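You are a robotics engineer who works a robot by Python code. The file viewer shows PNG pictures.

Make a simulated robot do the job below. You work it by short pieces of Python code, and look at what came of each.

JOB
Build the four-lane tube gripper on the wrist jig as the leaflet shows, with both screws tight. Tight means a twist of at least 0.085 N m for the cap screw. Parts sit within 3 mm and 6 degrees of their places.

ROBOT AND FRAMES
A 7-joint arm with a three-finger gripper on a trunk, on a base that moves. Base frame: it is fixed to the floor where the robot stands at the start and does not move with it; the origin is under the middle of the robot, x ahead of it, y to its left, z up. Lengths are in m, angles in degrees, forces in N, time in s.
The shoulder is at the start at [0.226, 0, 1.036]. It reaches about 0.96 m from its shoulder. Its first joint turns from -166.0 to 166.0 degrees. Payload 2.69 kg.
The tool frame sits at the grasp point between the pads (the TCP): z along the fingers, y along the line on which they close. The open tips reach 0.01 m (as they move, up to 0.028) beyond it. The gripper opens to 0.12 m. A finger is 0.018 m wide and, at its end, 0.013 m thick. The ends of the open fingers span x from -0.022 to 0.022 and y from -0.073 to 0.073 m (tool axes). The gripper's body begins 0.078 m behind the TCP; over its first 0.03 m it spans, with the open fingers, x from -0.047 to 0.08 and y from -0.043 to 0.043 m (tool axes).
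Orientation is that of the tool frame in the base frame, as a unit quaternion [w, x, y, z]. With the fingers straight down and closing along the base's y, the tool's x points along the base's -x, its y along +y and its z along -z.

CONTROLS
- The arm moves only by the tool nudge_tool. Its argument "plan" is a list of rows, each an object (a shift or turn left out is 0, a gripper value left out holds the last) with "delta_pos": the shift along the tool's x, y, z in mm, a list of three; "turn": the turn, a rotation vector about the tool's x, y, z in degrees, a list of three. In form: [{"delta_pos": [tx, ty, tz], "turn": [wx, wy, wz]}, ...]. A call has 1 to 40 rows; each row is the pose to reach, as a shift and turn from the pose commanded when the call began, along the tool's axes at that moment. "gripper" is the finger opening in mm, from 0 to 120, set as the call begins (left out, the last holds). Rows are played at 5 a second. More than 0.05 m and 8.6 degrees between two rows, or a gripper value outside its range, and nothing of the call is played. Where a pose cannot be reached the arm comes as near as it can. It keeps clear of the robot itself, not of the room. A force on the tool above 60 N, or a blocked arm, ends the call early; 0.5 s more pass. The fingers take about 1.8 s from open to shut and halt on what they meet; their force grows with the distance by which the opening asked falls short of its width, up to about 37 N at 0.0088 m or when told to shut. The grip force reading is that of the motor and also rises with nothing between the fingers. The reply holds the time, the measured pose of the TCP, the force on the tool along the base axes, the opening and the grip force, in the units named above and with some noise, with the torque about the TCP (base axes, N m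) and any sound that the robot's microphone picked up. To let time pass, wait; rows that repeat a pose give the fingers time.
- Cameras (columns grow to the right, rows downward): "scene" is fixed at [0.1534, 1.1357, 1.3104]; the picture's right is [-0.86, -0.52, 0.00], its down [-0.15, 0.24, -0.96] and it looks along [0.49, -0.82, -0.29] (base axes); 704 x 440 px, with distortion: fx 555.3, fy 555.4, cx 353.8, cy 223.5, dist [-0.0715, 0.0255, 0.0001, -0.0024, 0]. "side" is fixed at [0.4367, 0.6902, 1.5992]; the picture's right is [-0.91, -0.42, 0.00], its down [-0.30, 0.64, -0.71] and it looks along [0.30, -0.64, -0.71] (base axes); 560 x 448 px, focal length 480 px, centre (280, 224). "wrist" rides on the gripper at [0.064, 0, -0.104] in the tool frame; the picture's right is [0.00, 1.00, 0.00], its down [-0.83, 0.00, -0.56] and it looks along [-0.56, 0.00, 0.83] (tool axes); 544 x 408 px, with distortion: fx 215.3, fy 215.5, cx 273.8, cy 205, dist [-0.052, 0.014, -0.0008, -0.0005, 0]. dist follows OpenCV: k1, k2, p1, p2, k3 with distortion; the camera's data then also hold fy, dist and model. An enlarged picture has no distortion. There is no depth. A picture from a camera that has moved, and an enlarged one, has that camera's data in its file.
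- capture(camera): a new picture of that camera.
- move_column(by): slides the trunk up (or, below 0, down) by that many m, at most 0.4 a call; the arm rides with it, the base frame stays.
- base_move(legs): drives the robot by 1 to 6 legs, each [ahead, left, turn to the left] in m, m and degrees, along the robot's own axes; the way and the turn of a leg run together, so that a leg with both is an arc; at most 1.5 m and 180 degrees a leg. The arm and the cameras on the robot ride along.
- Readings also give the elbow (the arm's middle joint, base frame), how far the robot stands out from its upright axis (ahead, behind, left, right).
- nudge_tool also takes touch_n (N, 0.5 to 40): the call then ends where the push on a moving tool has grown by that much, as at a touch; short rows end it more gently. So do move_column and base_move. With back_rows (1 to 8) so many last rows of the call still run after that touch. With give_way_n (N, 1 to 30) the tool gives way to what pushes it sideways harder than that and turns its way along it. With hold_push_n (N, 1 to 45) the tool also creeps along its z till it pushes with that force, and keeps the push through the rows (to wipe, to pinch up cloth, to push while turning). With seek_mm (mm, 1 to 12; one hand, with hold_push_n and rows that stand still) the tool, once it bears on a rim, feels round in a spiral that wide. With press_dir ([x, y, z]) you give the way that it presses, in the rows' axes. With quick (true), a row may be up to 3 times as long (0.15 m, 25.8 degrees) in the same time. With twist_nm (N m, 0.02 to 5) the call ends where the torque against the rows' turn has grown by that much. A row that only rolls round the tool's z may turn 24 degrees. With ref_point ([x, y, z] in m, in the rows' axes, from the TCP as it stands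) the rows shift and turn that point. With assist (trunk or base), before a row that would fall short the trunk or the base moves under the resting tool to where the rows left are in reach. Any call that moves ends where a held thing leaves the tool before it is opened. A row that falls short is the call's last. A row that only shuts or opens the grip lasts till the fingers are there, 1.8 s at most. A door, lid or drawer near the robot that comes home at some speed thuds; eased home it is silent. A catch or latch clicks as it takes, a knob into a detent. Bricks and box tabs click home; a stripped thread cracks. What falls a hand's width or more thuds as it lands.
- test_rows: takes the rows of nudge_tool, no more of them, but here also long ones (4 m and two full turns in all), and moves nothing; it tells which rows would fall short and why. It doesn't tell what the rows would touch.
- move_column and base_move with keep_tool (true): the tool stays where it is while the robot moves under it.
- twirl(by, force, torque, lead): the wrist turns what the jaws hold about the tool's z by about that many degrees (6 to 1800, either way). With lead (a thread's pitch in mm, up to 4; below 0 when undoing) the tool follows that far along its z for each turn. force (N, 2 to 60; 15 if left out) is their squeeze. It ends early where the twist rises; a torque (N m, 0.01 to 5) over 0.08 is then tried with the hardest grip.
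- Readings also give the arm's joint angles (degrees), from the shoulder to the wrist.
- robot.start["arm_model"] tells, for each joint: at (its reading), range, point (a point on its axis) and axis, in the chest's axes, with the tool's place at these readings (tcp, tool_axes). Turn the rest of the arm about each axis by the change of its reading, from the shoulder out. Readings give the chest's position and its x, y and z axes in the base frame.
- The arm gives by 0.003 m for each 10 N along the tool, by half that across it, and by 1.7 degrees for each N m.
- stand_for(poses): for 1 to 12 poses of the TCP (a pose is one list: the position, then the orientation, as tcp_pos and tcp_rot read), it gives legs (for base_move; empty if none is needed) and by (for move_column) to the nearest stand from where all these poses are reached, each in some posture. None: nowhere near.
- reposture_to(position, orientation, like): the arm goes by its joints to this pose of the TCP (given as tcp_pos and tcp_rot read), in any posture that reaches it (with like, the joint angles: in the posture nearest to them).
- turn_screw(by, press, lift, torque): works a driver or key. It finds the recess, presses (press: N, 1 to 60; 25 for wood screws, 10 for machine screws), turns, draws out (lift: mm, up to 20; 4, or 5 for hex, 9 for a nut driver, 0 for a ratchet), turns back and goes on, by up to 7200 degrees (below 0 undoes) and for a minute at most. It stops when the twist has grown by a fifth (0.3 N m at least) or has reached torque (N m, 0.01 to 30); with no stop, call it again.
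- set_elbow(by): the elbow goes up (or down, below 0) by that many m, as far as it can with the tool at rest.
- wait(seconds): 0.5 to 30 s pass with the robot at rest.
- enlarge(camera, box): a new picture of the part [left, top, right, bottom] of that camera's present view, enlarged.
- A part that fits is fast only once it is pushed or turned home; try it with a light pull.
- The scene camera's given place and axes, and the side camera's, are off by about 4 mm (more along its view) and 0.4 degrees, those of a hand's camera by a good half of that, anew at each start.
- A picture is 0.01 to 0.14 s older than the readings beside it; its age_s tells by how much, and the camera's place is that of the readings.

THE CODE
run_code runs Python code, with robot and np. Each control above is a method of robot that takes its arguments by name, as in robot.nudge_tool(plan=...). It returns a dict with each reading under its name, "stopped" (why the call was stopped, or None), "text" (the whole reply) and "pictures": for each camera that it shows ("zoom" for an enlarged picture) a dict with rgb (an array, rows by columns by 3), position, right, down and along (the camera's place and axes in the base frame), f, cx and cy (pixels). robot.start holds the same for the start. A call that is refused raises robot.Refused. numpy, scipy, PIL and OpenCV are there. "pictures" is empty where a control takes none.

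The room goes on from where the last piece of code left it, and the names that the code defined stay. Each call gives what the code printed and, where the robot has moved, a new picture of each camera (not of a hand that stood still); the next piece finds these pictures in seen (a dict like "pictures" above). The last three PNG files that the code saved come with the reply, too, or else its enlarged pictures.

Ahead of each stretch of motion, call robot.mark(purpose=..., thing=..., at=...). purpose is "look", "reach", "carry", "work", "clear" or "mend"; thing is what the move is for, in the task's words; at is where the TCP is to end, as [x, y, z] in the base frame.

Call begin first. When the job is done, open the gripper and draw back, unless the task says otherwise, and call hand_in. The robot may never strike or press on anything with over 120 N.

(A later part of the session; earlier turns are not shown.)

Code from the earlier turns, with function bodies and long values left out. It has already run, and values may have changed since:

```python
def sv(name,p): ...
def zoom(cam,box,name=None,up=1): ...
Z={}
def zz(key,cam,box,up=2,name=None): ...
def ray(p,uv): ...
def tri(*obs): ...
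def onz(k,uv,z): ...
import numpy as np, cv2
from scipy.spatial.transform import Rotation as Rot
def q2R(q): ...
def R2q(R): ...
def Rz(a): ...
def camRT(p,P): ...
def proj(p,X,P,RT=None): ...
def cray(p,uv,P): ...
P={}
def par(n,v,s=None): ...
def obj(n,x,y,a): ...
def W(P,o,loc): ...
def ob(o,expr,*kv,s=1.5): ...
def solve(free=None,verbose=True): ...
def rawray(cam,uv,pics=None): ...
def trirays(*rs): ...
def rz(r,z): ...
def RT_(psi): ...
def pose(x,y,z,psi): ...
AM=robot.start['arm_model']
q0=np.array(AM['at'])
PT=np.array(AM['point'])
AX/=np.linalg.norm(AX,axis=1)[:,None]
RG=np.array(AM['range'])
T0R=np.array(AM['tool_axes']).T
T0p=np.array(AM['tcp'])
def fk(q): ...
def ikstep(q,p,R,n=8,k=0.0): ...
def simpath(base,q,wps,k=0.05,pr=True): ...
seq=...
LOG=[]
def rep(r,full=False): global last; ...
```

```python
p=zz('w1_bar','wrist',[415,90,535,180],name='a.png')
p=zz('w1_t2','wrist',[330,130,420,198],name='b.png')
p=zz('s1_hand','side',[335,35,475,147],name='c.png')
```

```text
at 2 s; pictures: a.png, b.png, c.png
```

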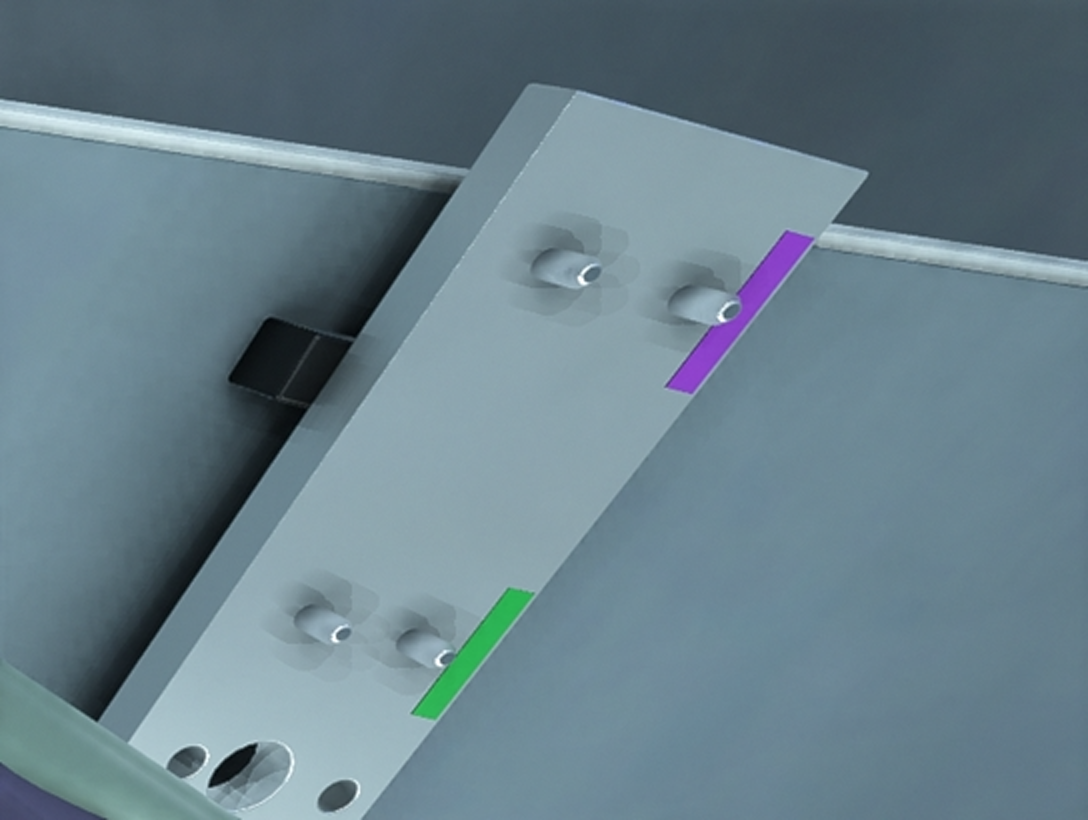

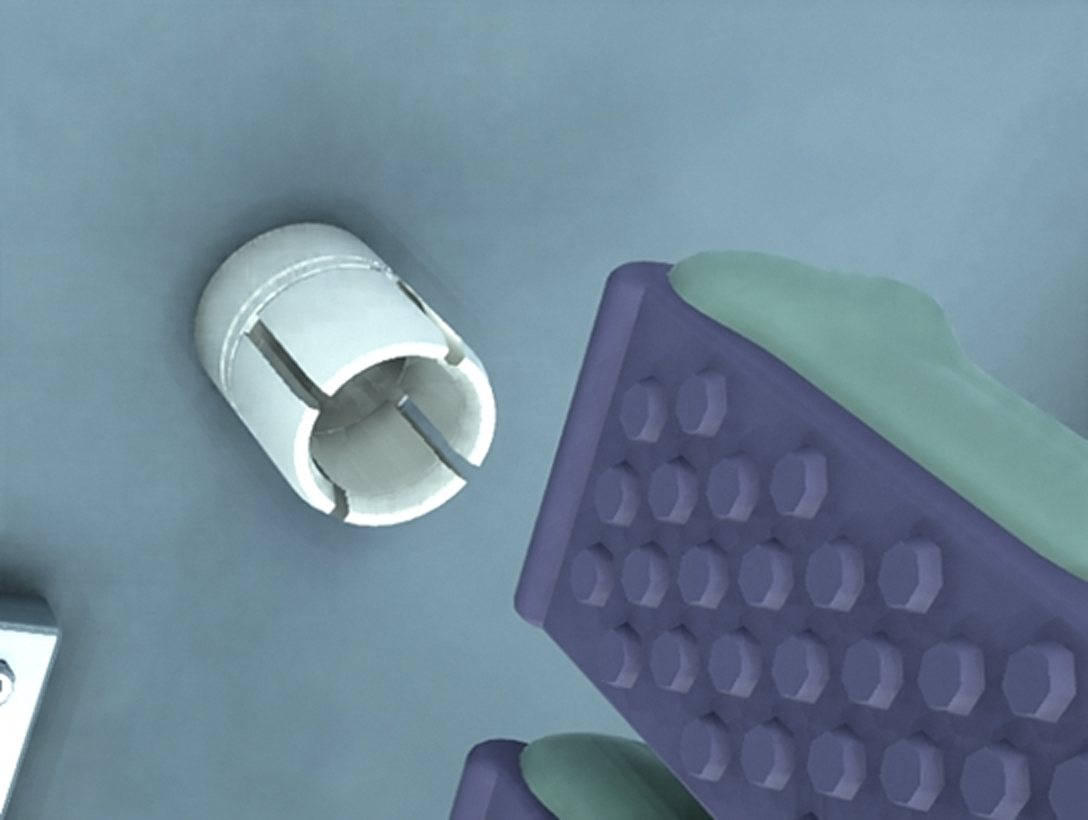

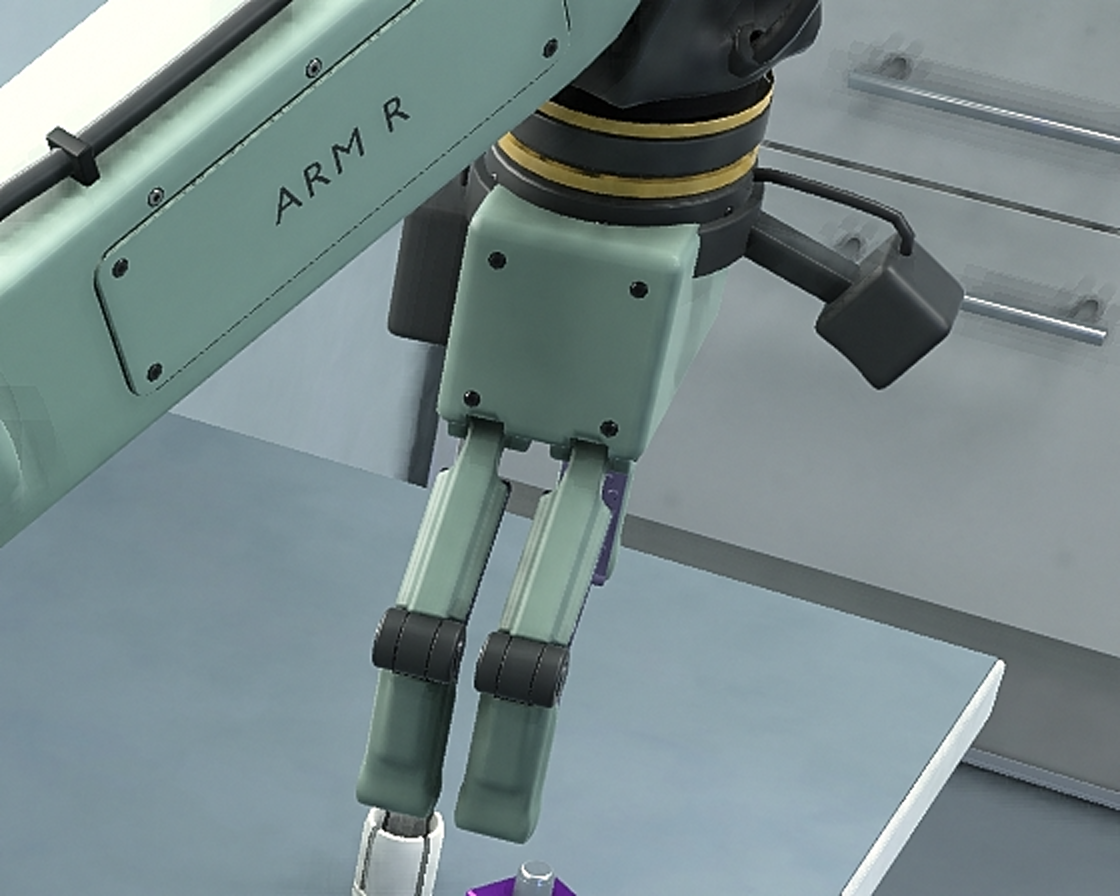

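```python
def relcam(p,r):
    R=q2R(r['tcp_rot']);Rc=np.stack([p['right'],p['down'],p['along']],1)
    a=np.radians(33.9);Rn=np.stack([[0,1,0],[-np.cos(a),0,-np.sin(a)],[-np.sin(a),0,np.cos(a)]],1)
    return R.T@(p['position']-np.array(r['tcp_pos']))*1e3,np.degrees(Rot.from_matrix(Rn.T@R.T@Rc).as_rotvec())
print(robot.start['tcp_rot'],last['tcp_rot'])
print(relcam(robot.start['pictures']['wrist'],robot.start),relcam(seen['wrist'],last))
def grp(g,keys,st=.5,sr=.12):
    for k in keys: Z[k]['grp']=g
    if g+'_t0' not in P:
        for i in range(3): par(g+'_t%d'%i,0,st);par(g+'_r%d'%i,0,sr)
grp('g0',['w_jig','w_pur']);grp('g1',['w1_jig','w1_pur','w1_bar','w1_t2','w1_leaf'])
k='w1_jig'
ob('jig','(jL,-jW,jH)',(k,(132,96)));ob('jig','(-jL,-jW,jH)',(k,(1011,198)));ob('jig','(-jL,jW,jH)',(k,(831,767)));ob('jig','(jL,jW,jH)',(k,(71,692)))
ob('jig','(jL-jS,-jW+jS,jSz)',(k,(189.5,169)));ob('jig','(-jL+jS,-jW+jS,jSz)',(k,(935.5,254.5)));ob('jig','(-jL+jS,jW-jS,jSz)',(k,(791,725.5)));ob('jig','(jL-jS,jW-jS,jSz)',(k,(130,659)))
ob('jig','(-jP,0,jPz)',(k,(663,668)),s=2);ob('jig','(jP,0,jPz)',(k,(410,642)),s=2)
k='w1_pur'
ob('pur','(fL,-fW,fH)',(k,(601,60)));ob('pur','(-fL,-fW,fH)',(k,(859,261)));ob('pur','(-fL,fW,fH)',(k,(770,411)));ob('pur','(0,0,cH)',(k,(455,373)))
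ob('t3','(0,0,tH)',(k,(220,712)),s=3)
k='w1_bar'
ob('bar','(rL,rW,rH)',(k,(576,91)));ob('bar','(rL,-rW,rH)',(k,(868,172)));ob('bar','(rL,rW,rH-rT)',(k,(529,84)),s=2.5)
ob('bar','(lx3,ly3,rH+rP)',(k,(589,273)));ob('bar','(lx3,-ly3,rH+rP)',(k,(729,311)));ob('bar','(lx2,ly2,rH+rP)',(k,(342,633)));ob('bar','(lx2,-ly2,rH+rP)',(k,(445,658)))
ob('bar','(0,-rS,rH)',(k,(338.5,795)));ob('bar','(rS2x,rS2,rH)',(k,(188,762)))
ob('t2','(0,0,tH)',('w1_t2',(397,434)),s=3)
sd=solve()
```

```text
[0.0, 0.001, 1.0, 0.0] [0.0, 0.001, 1.0, 0.0]
(array([  62.2035,    1.6756, -103.7   ]), array([ 0.0979,  0.0919, -0.2277])) (array([  62.5019,    0.875 , -103.9   ]), array([ 0.2552,  0.202 , -0.3345]))
rms 0.47887678387182114
scene_t0=-0.90(2.27)  scene_r0=0.00(0.03)  scene_t1=0.79(1.90)  scene_r1=-0.15(0.10)  scene_t2=1.74(3.91)  scene_r2=-0.07(0.04)  side_t0=1.38(1.93)  side_r0=0.17(0.06)  side_t1=0.07(1.89)  side_r1=-0.04(0.09)  side_t2=0.71(3.15)  side_r2=-0.15(0.10)  wrist_t0=0.12(1.67)  wrist_r0=0.03(0.10)  wrist_t1=0.26(1.57)  wrist_r1=-0.07(0.10)  wrist_t2=-0.79(2.37)  wrist_r2=0.04(0.11)  tz=799.46(2.25)  jig_x=740.89(2.11)  jig_y=-187.50(1.75)  jig_a=-97.05(0.12)  blk_x=933.18(2.21)  blk_y=256.27(2.16)  blk_a=-129.66(0.18)  bar_x=676.19(1.90)  bar_y=62.97(1.75)  bar_a=-192.29(0.13)  hold_x=866.38(2.09)  hold_y=383.14(2.27)  hold_a=-183.33(0.17)  blu_x=938.51(2.22)  blu_y=153.77(2.06)  blu_a=-115.40(0.43)  grn_x=711.34(1.88)  grn_y=317.96(2.04)  grn_a=-138.59(0.42)  yel_x=648.11(1.83)  yel_y=393.12(2.11)  yel_a=-94.14(0.34)  pur_x=584.92(2.12)  pur_y=-362.34(1.81)  pur_a=-130.11(0.26)  jL=64.40(0.20)  jW=54.42(0.17)  jH=10.89(0.22)  jS=9.44(0.10)  jSz=13.23(0.23)  jP=17.99(0.11)  jPz=60.32(0.30)  bL=27.78(0.11)  bW=25.61(0.16)  bH=15.42(0.19)  bS=19.82(0.32)  bB=24.56(0.30)  rL=117.63(0.34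)  rW=27.78(0.14)  rH=23.27(0.24)  rT=9.53(0.36)  rP=8.97(0.14)  hL=35.78(0.14)  hW=15.69(0.09)  hH=11.08(0.18)  hS=18.03(0.16)  hZ=21.41(0.23)  fL=19.77(0.08)  fW=13.69(0.08)  fH=11.25(0.19)  cH=83.27(0.33)  tH=43.50(0.31)  lx0=-94.66(0.38)  ly0=5.90(0.28)  lx1=-31.71(0.28)  ly1=8.43(0.28)  lx2=31.27(0.20)  ly2=10.92(0.17)  lx3=94.27(0.30)  ly3=13.53(0.17)  t1_x=841.31(2.14)  t1_y=32.03(1.92)  t1_a=-0.00(1.00)  t2_x=649.33(1.96)  t2_y=-88.12(1.70)  t2_a=0.00(1.00)  t3_x=641.59(2.26)  t3_y=-430.35(1.93)  t3_a=-0.00(1.00)  t4_x=1034.00(2.46)  t4_y=354.07(2.43)  t4_a=-0.00(1.00)  bS2=14.26(0.36)  rS=20.09(0.25)  rS2=13.79(0.25)  bS2x=0.09(0.26)  rS2x=-0.15(0.21)  g0_t0=-0.09(0.46)  g0_r0=0.00(0.09)  g0_t1=-0.02(0.47)  g0_r1=0.04(0.09)  g0_t2=0.08(0.46)  g0_r2=0.05(0.09)  g1_t0=0.10(0.45)  g1_r0=-0.02(0.09)  g1_t1=0.03(0.46)  g1_r1=-0.03(0.09)  g1_t2=-0.05(0.45)  g1_r2=-0.08(0.09)
at 2 s; pictures: none, as the robot has not moved
```

```python
def meas(r=None):
    r=r or last
    return np.array(r['tcp_pos'],float),q2R(r['tcp_rot'])
def psi_of(R,near=-97):
    a=np.degrees(np.arctan2(-R[1,0],-R[0,0]));return a+360*np.round((near-a)/360)
def totool(r,o,d):
    p,R=meas(r);return R.T@(o-p),R.T@d
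def onplane(ray_,ax,val):
    o,d=ray_;return o+d*(val-o[ax])/d[ax]
for uv in [(615,272),(520,612),(645,280),(545,625)]:
    print(onplane(totool(last,*cray(Z['w1_t2'],uv,P)),1,.06)*1e3)
CUR=dict(p=meas()[0],R=RT_(0.0),psi=0.0)
def sync(near=None):
    p,R=meas();CUR.update(p=p,R=R,psi=psi_of(R,CUR['psi'] if near is None else near))
def rows_for(poses):
    out=[]
    for p,R in poses:
        out.append(dict(delta_pos=[round(float(v),3) for v in CUR['R'].T@(p-CUR['p'])*1e3],turn=[round(float(v),3) for v in np.degrees(Rot.from_matrix(CUR['R'].T@R).as_rotvec())]))
    return out
def mkpath(wps,v=.04,w=7.5,rnd=.04,minrows=3):
    # wps: list of (x,y,z,psi); corners are rounded, the speed eases in and out
    pts=[np.r_[CUR['p'],CUR['psi']]]+[np.array(a,float) for a in wps]
    dense=[pts[0]]
    for i in range(1,len(pts)):
        if i<len(pts)-1:
            a,b,c=pts[i-1],pts[i],pts[i+1]
            la=max(np.linalg.norm((b-a)[:3]),1e-6);lc=max(np.linalg.norm((c-b)[:3]),1e-6)
            s=b+(a-b)*min(rnd/la,.5);e=b+(c-b)*min(rnd/lc,.5)
            dense+= [dense[-1]+(s-dense[-1])*t for t in np.linspace(0,1,30)[1:]]
            dense+= [(1-t)**2*s+2*t*(1-t)*b+t*t*e for t in np.linspace(0,1,30)[1:]]
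        else: dense+= [dense[-1]+(pts[i]-dense[-1])*t for t in np.linspace(0,1,30)[1:]]
    D=np.array(dense);dd=np.diff(D,axis=0)
    c=np.r_[0,np.cumsum(np.maximum(np.linalg.norm(dd[:,:3],axis=1)/v,np.abs(dd[:,3])/w)+1e-9)]
    L=c[-1];n=max(int(np.ceil(L+2.5)),minrows)
    sp=np.minimum(1,np.minimum((np.arange(n)+.7)/2.7,(n-np.arange(n)-.5)/3.))
    while L/sp.sum()*sp.max()>1.05:
        n+=1;sp=np.minimum(1,np.minimum((np.arange(n)+.7)/2.7,(n-np.arange(n)-.5)/3.))
    s=np.cumsum(sp)/sp.sum()*L
    return np.stack([np.interp(s,c,D[:,j]) for j in range(4)],1)
def go(wps,grip=None,v=.04,w=7.5,rnd=.04,minrows=3,test=False,hold=0,**kw):
    path=mkpath(wps,v,w,rnd,minrows)
    tilt=Rot.from_matrix(CUR['R']@RT_(CUR['psi']).T).as_rotvec()
    poses=[(a[:3],Rot.from_rotvec(tilt*max(0,1-(i+1)/min(len(path),5))).as_matrix()@RT_(a[3])) for i,a in enumerate(path)]
    poses+= [poses[-1]]*hold
    rows=rows_for(poses)
    if test: print(len(rows),robot.test_rows(plan=rows)['text']);return
    if grip is not None: kw['gripper']=grip
    r=rep(robot.nudge_tool(plan=rows,**kw))
    CUR.update(p=poses[-1][0].copy(),R=poses[-1][1],psi=path[-1][3])
    print('  rows',len(rows),'meas-cmd mm',(meas()[0]-CUR['p'])*1e3)
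    if r['stopped']: sync()
    return r
bx,by,ba=P['blk_x']/1e3,P['blk_y']/1e3,P['blk_a']
wps=[(.70,.05,1.0,-55),(bx-.02,by,.96,ba+5),(bx,by,.885,ba)]
go(wps,test=True)
```

```text
[22.7724 60.      8.029 ]
[ 5.3738 60.      7.5402]
[23.3974 60.      5.2236]
[ 6.0424 60.      4.8456]
21 every row is in reach
at 2 s; pictures: scene, wrist, side
```

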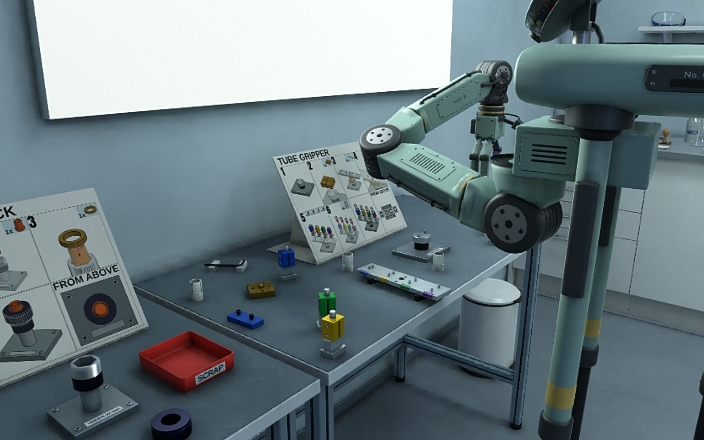

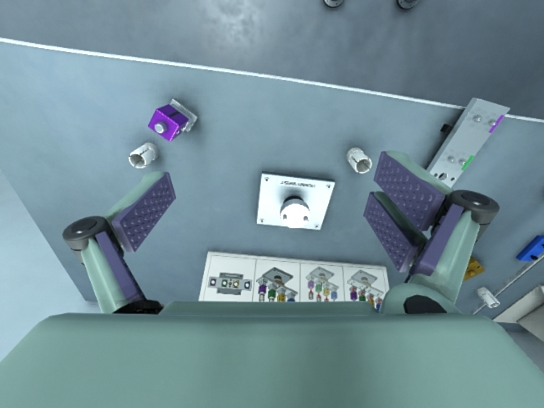

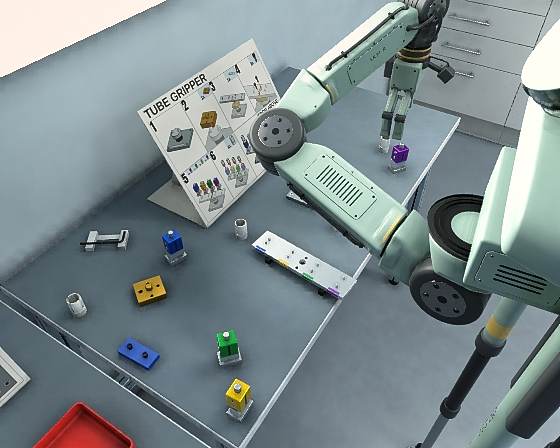

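```python
robot.mark(purpose='reach',thing='adapter block',at=[bx,by,0.825])
r=go(wps,grip=68)
```

```text
t 6.7 pos [0.934  0.2578 0.8853] psi -129.69 zaxis [-0.0037 -0.0062 -1.    ] F [0.2, 0.1, 0.0] T [0.0, -0.01, -0.01] open 0.0674 gf 0.1 stopped None 
  q [-55.6, 96.8, 84.4, 90.1, -97.2, -95.4, 94.4] elbow [0.6209, 0.4361, 1.0825]
  >> joints allow a turn about the tool's z of: [70.0, -270.0]
  rows 21 meas-cmd mm [0.817  1.5255 0.3   ]
at 7 s; pictures: scene, wrist, side
```

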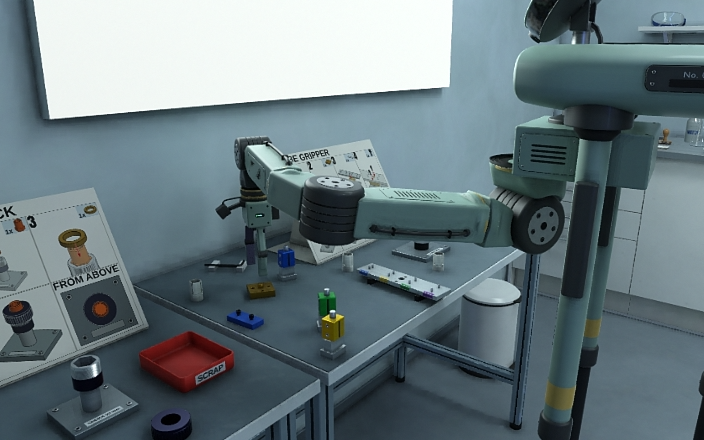

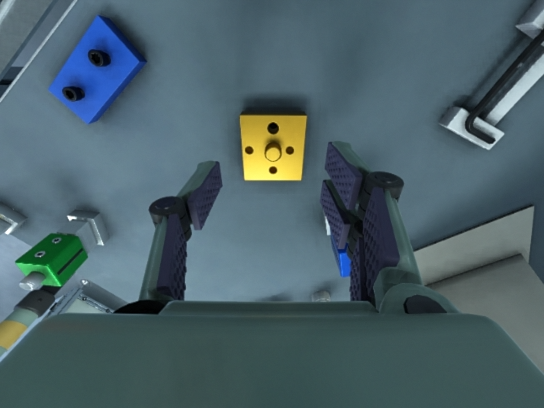

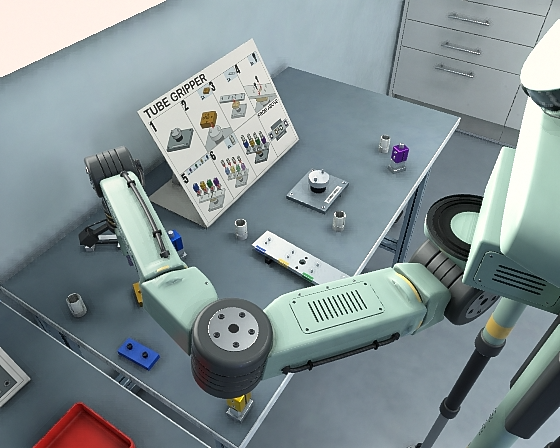

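```python
print(relcam(seen['wrist'],last)); R2=last
p=zz('w2_blk','wrist',[185,100,365,235],name='a.png')
p=zz('w2_scr','wrist',[25,10,185,130],name='b.png')
p=zz('c2_hand','scene',[205,230,322,303],name='c.png')
p=zz('w2_blk6','wrist',[218,104,328,186])
p=zz('w2_grn','wrist',[0,195,130,295])
```

```text
(array([  62.4298,   -1.117 , -104.8492]), array([ 0.2187,  0.1394, -0.2134]))
at 7 s; pictures: a.png, b.png, c.png
```

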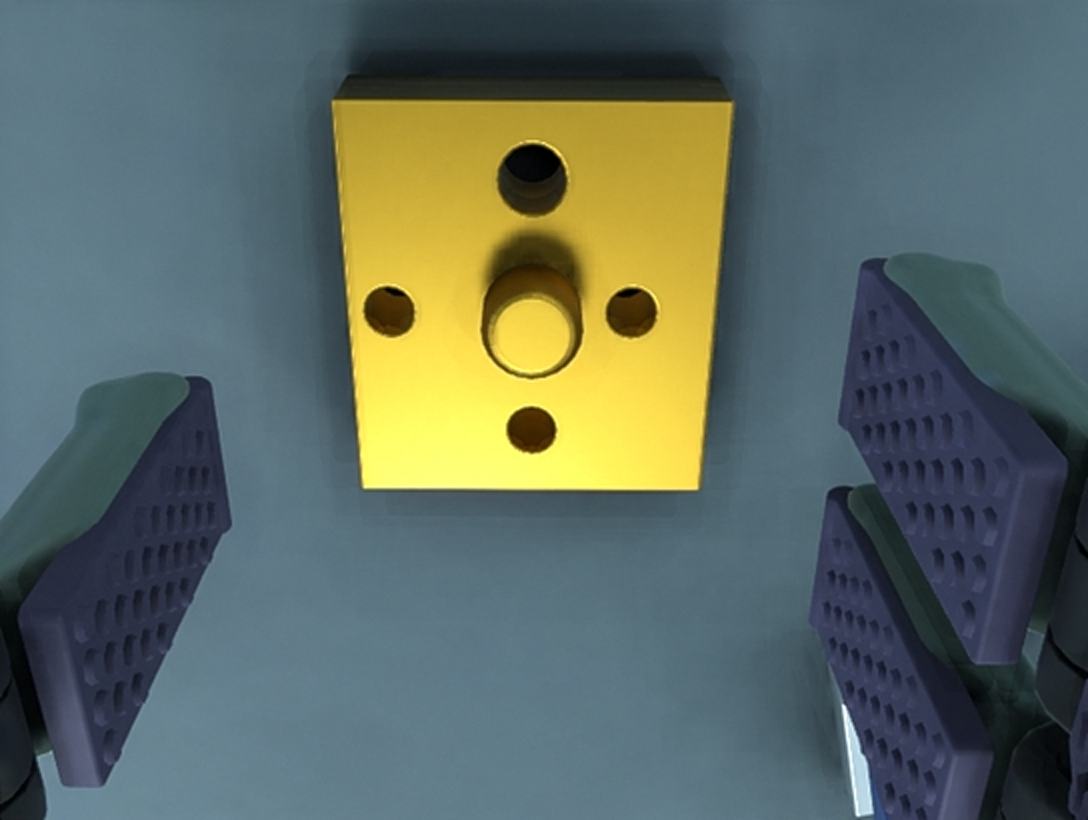

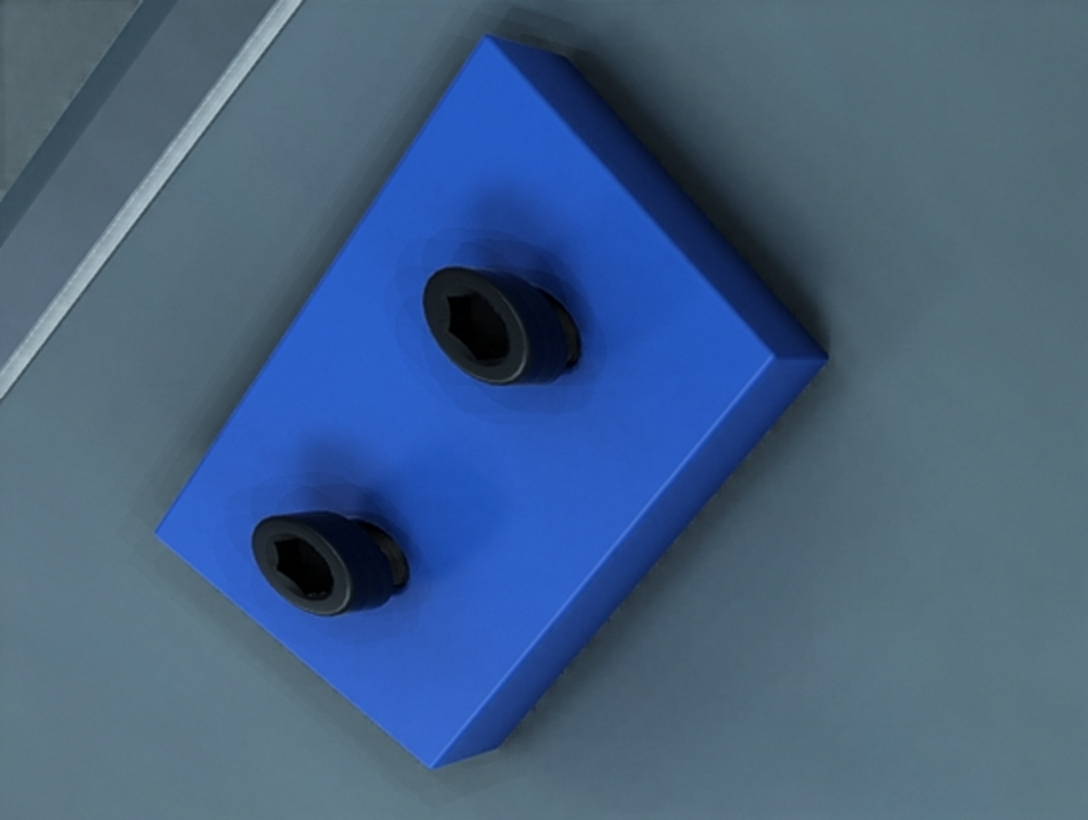

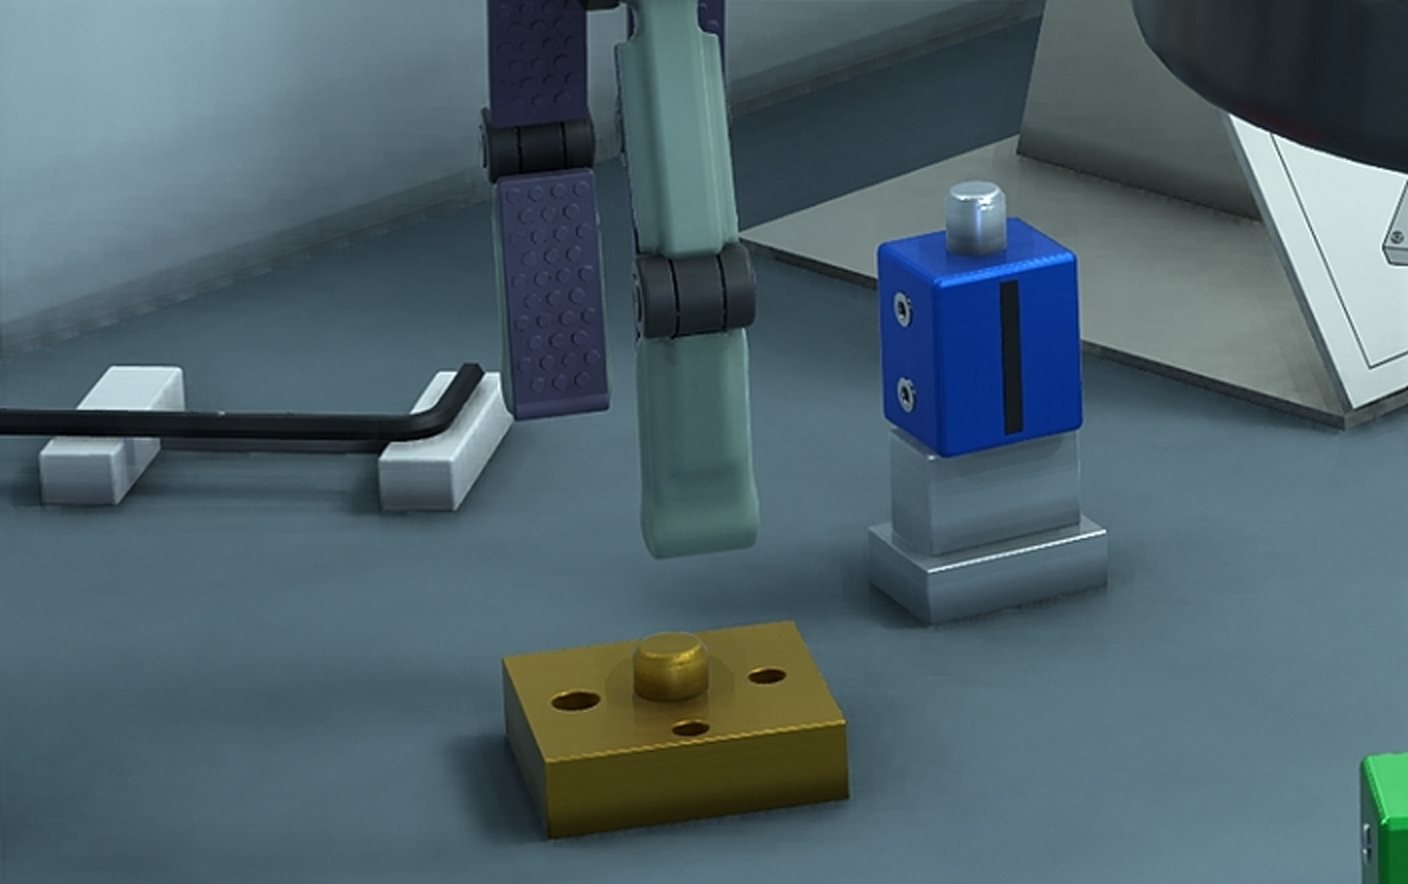

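```python
def show(k,name,draw=None):
    p=Z[k];up=p['up'];im=cv2.resize(p['rgb'],None,fx=up,fy=up,interpolation=cv2.INTER_CUBIC)
    if draw is not None:
        for X in draw:
            uv=proj(p,X,P).reshape(-1,2)
            if len(uv)==1: cv2.drawMarker(im,tuple(int(round(v)) for v in uv[0]),(255,0,0),cv2.MARKER_CROSS,9,1)
            else: cv2.polylines(im,[np.round(uv*16).astype(np.int32)],False,(255,0,0),1,cv2.LINE_AA,4)
    sv(name,im)
show('w2_blk6','a.png');show('w2_grn','b.png')
```

```text
at 7 s; pictures: a.png, b.png
```

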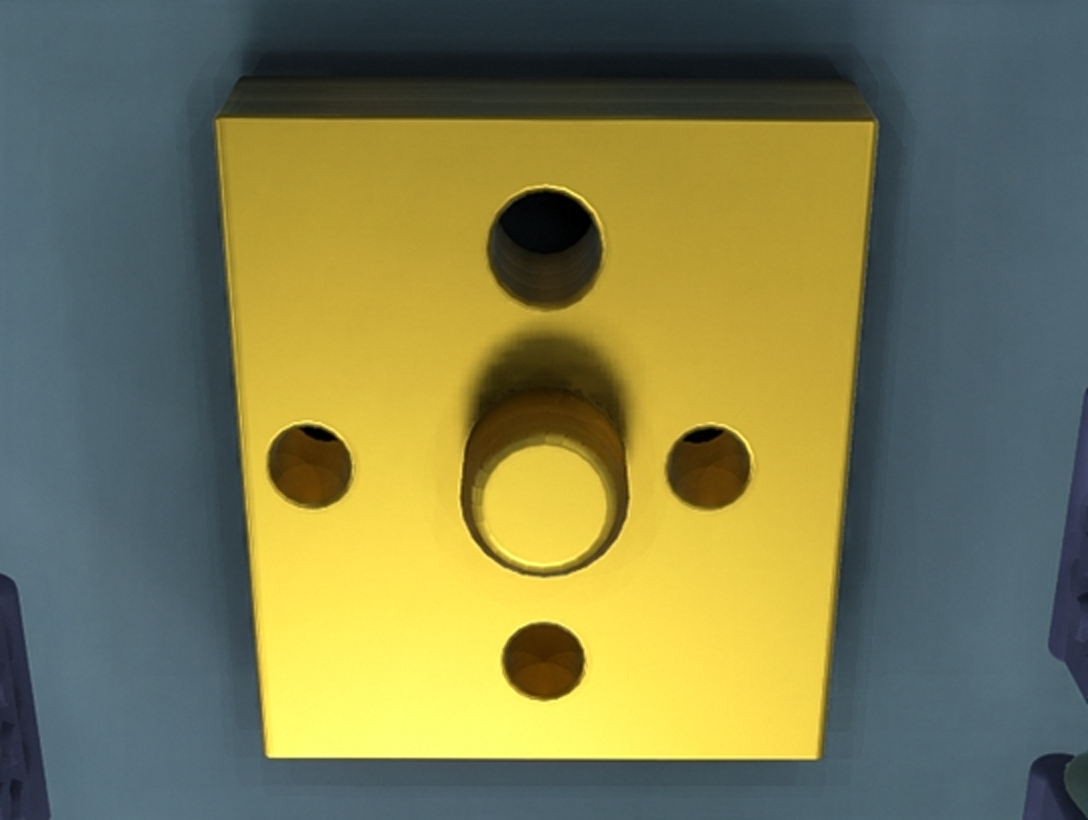

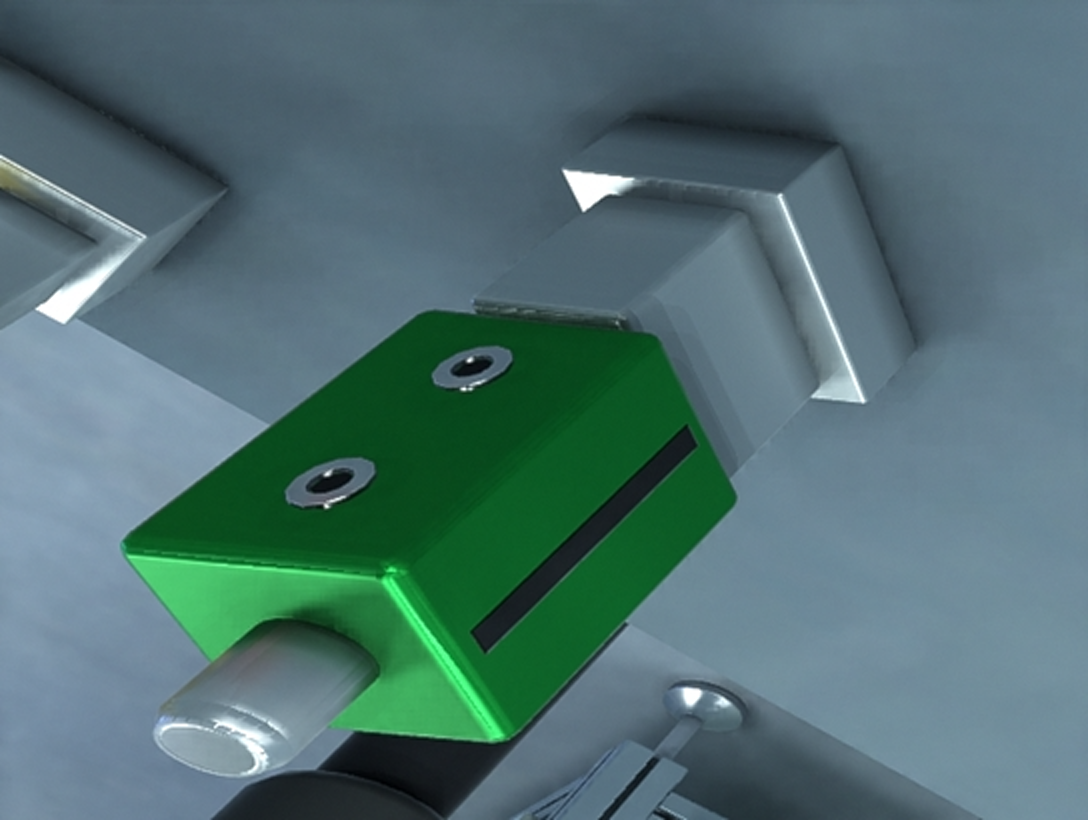

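```python
grp('g2',['w2_blk','w2_scr','w2_blk6','w2_grn'])
k='w2_blk6'
ob('blk','(-bL,-bW,bH)',(k,(215,118)));ob('blk','(-bL,bW,bH)',(k,(879,121)));ob('blk','(bL,bW,bH)',(k,(821,760)));ob('blk','(bL,-bW,bH)',(k,(264,758)))
ob('blk','(-jP,0,bH)',(k,(546.5,248)));ob('blk','(jP,0,bH)',(k,(544,661.5)));ob('blk','(0,-rS,bH)',(k,(310.5,466)));ob('blk','(0,rS2,bH)',(k,(709.5,467)))
ob('blk','(0,0,bB)',(k,(545,506)),s=2)
ob('blk','(-bL,-bW,0)',(k,(241,76)),s=3);ob('blk','(-bL,bW,0)',(k,(851,79)),s=3)
k='w2_scr'
ob('hold','(-hL,-hW,hH)',(k,(487,34)));ob('hold','(-hL,hW,hH)',(k,(776,357)));ob('hold','(hL,hW,hH)',(k,(432,769)));ob('hold','(hL,-hW,hH)',(k,(155,535)));ob('hold','(-hL,hW,0)',(k,(829,357)),s=2.5)
ob('hold','(-hS,0,hZ)',(k,(475,326)),s=2.5);ob('hold','(hS,0,hZ)',(k,(299,565)),s=2.5)
k='w2_grn'
ob('grn','(-fL,-fW,fH)',(k,(562,169)),s=2.5);ob('grn','(-fL,fW,fH)',(k,(781,195)),s=2.5);ob('grn','(fL,fW,fH)',(k,(864,402)),s=2.5);ob('grn','(0,0,cH)',(k,(209,748)),s=3)
sd=solve()
h=last['opening']/2
def fing(k,r,pts):
    for uv,s in pts: print(uv,onplane(totool(r,*cray(Z[k],uv,P)),1,s*r['opening']/2)*1e3)
fing('w2_blk',last,[((210,380),-1),((231,525),-1),((863,263),1),((839,422),1),((829,491),1),((810,622),1),((20,612),-1),((1066,462),1)])
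print('scene tips')
for uv,s in [((514,419),1),((609,412),1),((652,558),-1),((755,545),-1)]:
    print(onplane(totool(last,*cray(Z['c2_hand'],uv,P)),1,s*(h+(.001 if s>0 else .008)))*1e3)
```

```text
rms 0.4909044549816705
scene_t0=-1.32(2.09)  scene_r0=0.00(0.03)  scene_t1=0.66(1.81)  scene_r1=-0.18(0.08)  scene_t2=2.65(3.46)  scene_r2=-0.06(0.04)  side_t0=0.70(1.56)  side_r0=0.16(0.06)  side_t1=0.10(1.61)  side_r1=-0.07(0.08)  side_t2=1.21(2.87)  side_r2=-0.17(0.08)  wrist_t0=1.31(0.88)  wrist_r0=-0.00(0.08)  wrist_t1=0.98(1.26)  wrist_r1=0.01(0.09)  wrist_t2=0.77(1.76)  wrist_r2=0.00(0.10)  tz=799.90(1.93)  jig_x=741.89(0.56)  jig_y=-186.04(0.56)  jig_a=-97.02(0.10)  blk_x=933.76(0.72)  blk_y=257.24(0.96)  blk_a=-129.70(0.12)  bar_x=677.16(0.63)  bar_y=64.05(0.68)  bar_a=-192.24(0.11)  hold_x=866.96(0.83)  hold_y=383.92(1.22)  hold_a=-183.28(0.12)  blu_x=939.15(0.65)  blu_y=154.84(0.80)  blu_a=-115.38(0.42)  grn_x=712.12(0.80)  grn_y=318.73(1.09)  grn_a=-138.67(0.34)  yel_x=648.93(0.94)  yel_y=393.75(1.26)  yel_a=-94.12(0.33)  pur_x=586.23(0.85)  pur_y=-360.64(0.84)  pur_a=-130.08(0.26)  jL=64.29(0.17)  jW=54.35(0.15)  jH=10.84(0.22)  jS=9.42(0.09)  jSz=13.18(0.22)  jP=18.01(0.08)  jPz=60.17(0.28)  bL=27.78(0.09)  bW=25.69(0.09)  bH=15.45(0.16)  bS=19.84(0.32)  bB=24.56(0.26)  rL=117.47(0.29)  rW=27.75(0.14)  rH=23.22(0.22)  rT=9.54(0.36)  rP=8.96(0.14)  hL=35.73(0.11)  hW=15.73(0.06)  hH=11.10(0.16)  hS=18.01(0.13)  hZ=21.42(0.20)  fL=19.74(0.07)  fW=13.66(0.07)  fH=11.21(0.16)  cH=83.13(0.27)  tH=43.40(0.30)  lx0=-94.53(0.35)  ly0=5.90(0.28)  lx1=-31.66(0.27)  ly1=8.42(0.28)  lx2=31.23(0.19)  ly2=10.91(0.17)  lx3=94.14(0.27)  ly3=13.52(0.17)  t1_x=842.12(0.62)  t1_y=33.18(0.76)  t1_a=-0.00(1.00)  t2_x=650.40(0.67)  t2_y=-86.89(0.65)  t2_a=0.00(1.00)  t3_x=642.80(0.91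)  t3_y=-428.44(0.96)  t3_a=-0.00(1.00)  t4_x=1034.50(1.10)  t4_y=354.92(1.27)  t4_a=-0.00(1.00)  bS2=14.21(0.36)  rS=19.96(0.13)  rS2=13.93(0.13)  bS2x=0.06(0.26)  rS2x=-0.16(0.21)  g0_t0=0.10(0.45)  g0_r0=-0.00(0.09)  g0_t1=0.09(0.46)  g0_r1=0.01(0.08)  g0_t2=0.18(0.46)  g0_r2=0.03(0.08)  g1_t0=-0.09(0.44)  g1_r0=-0.03(0.08)  g1_t1=-0.01(0.45)  g1_r1=-0.02(0.08)  g1_t2=0.56(0.46)  g1_r2=-0.11(0.08)  g2_t0=-0.03(0.50)  g2_r0=-0.01(0.10)  g2_t1=-0.07(0.50)  g2_r1=-0.03(0.09)  g2_t2=-0.82(0.53)  g2_r2=0.07(0.08)
(210, 380) [  9.0407 -33.7     22.6591]
(231, 525) [ -8.2744 -33.7     22.7047]
(863, 263) [21.0161 33.7    25.0891]
(839, 422) [ 3.4837 33.7    25.2614]
(829, 491) [-4.8897 33.7    25.1635]
(810, 622) [-22.3964  33.7     24.9658]
(20, 612) [ 15.4003 -33.7    -32.5783]
(1066, 462) [ 26.0302  33.7    -31.1605]
scene tips
[21.4283 34.7    25.6399]
[ 3.5021 34.7    26.5733]
[  8.3924 -41.7     26.3781]
[-10.2192 -41.7     26.4473]
at 7 s; pictures: none, as the robot has not moved
```

```python
def grip(mm,n=1):
    return rep(robot.nudge_tool(plan=[dict(delta_pos=[0,0,0])]*n,gripper=mm))
r=go([(CUR['p'][0],CUR['p'][1],.8305,CUR['psi'])],v=.025)
r=grip(40)
print(relcam(robot.capture(camera='wrist')['pictures']['wrist'],last))
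p=zz('w3_blk','wrist',[185,115,365,250],name='a.png')
p=zz('c3_hand','scene',[205,250,322,323],name='b.png');R3=last
```

```text
t 8.4 pos [0.9332 0.2571 0.8302] psi -129.69 zaxis [-0.0037 -0.0062 -1.    ] F [-0.4, 0.3, -0.2] T [0.02, 0.0, -0.03] open 0.0674 gf 0.1 stopped None 
  q [-56.1, 93.4, 88.4, 91.6, -93.7, -91.4, 93.9] elbow [0.6172, 0.4379, 1.056]
  >> joints allow a turn about the tool's z of: [70.0, -270.0]
  rows 5 meas-cmd mm [ 0.017   0.8255 -0.3   ]
t 9.3 pos [0.9332 0.2571 0.8303] psi -129.69 zaxis [-0.0037 -0.0062 -1.    ] F [0.1, -0.2, -0.6] T [-0.03, -0.02, 0.03] open 0.052 gf 36.8 stopped None 
  q [-56.1, 93.4, 88.4, 91.6, -93.7, -91.4, 93.9] elbow [0.6172, 0.4379, 1.056]
  >> mean force: [-0.01, -0.16, 0.0]
  >> joints allow a turn about the tool's z of: [70.0, -270.0]
(array([  64.1884,   -0.8837, -104.1615]), array([ 0.303 ,  0.299 , -0.3049]))
at 9 s; pictures: scene, wrist, side, a.png, b.png
```

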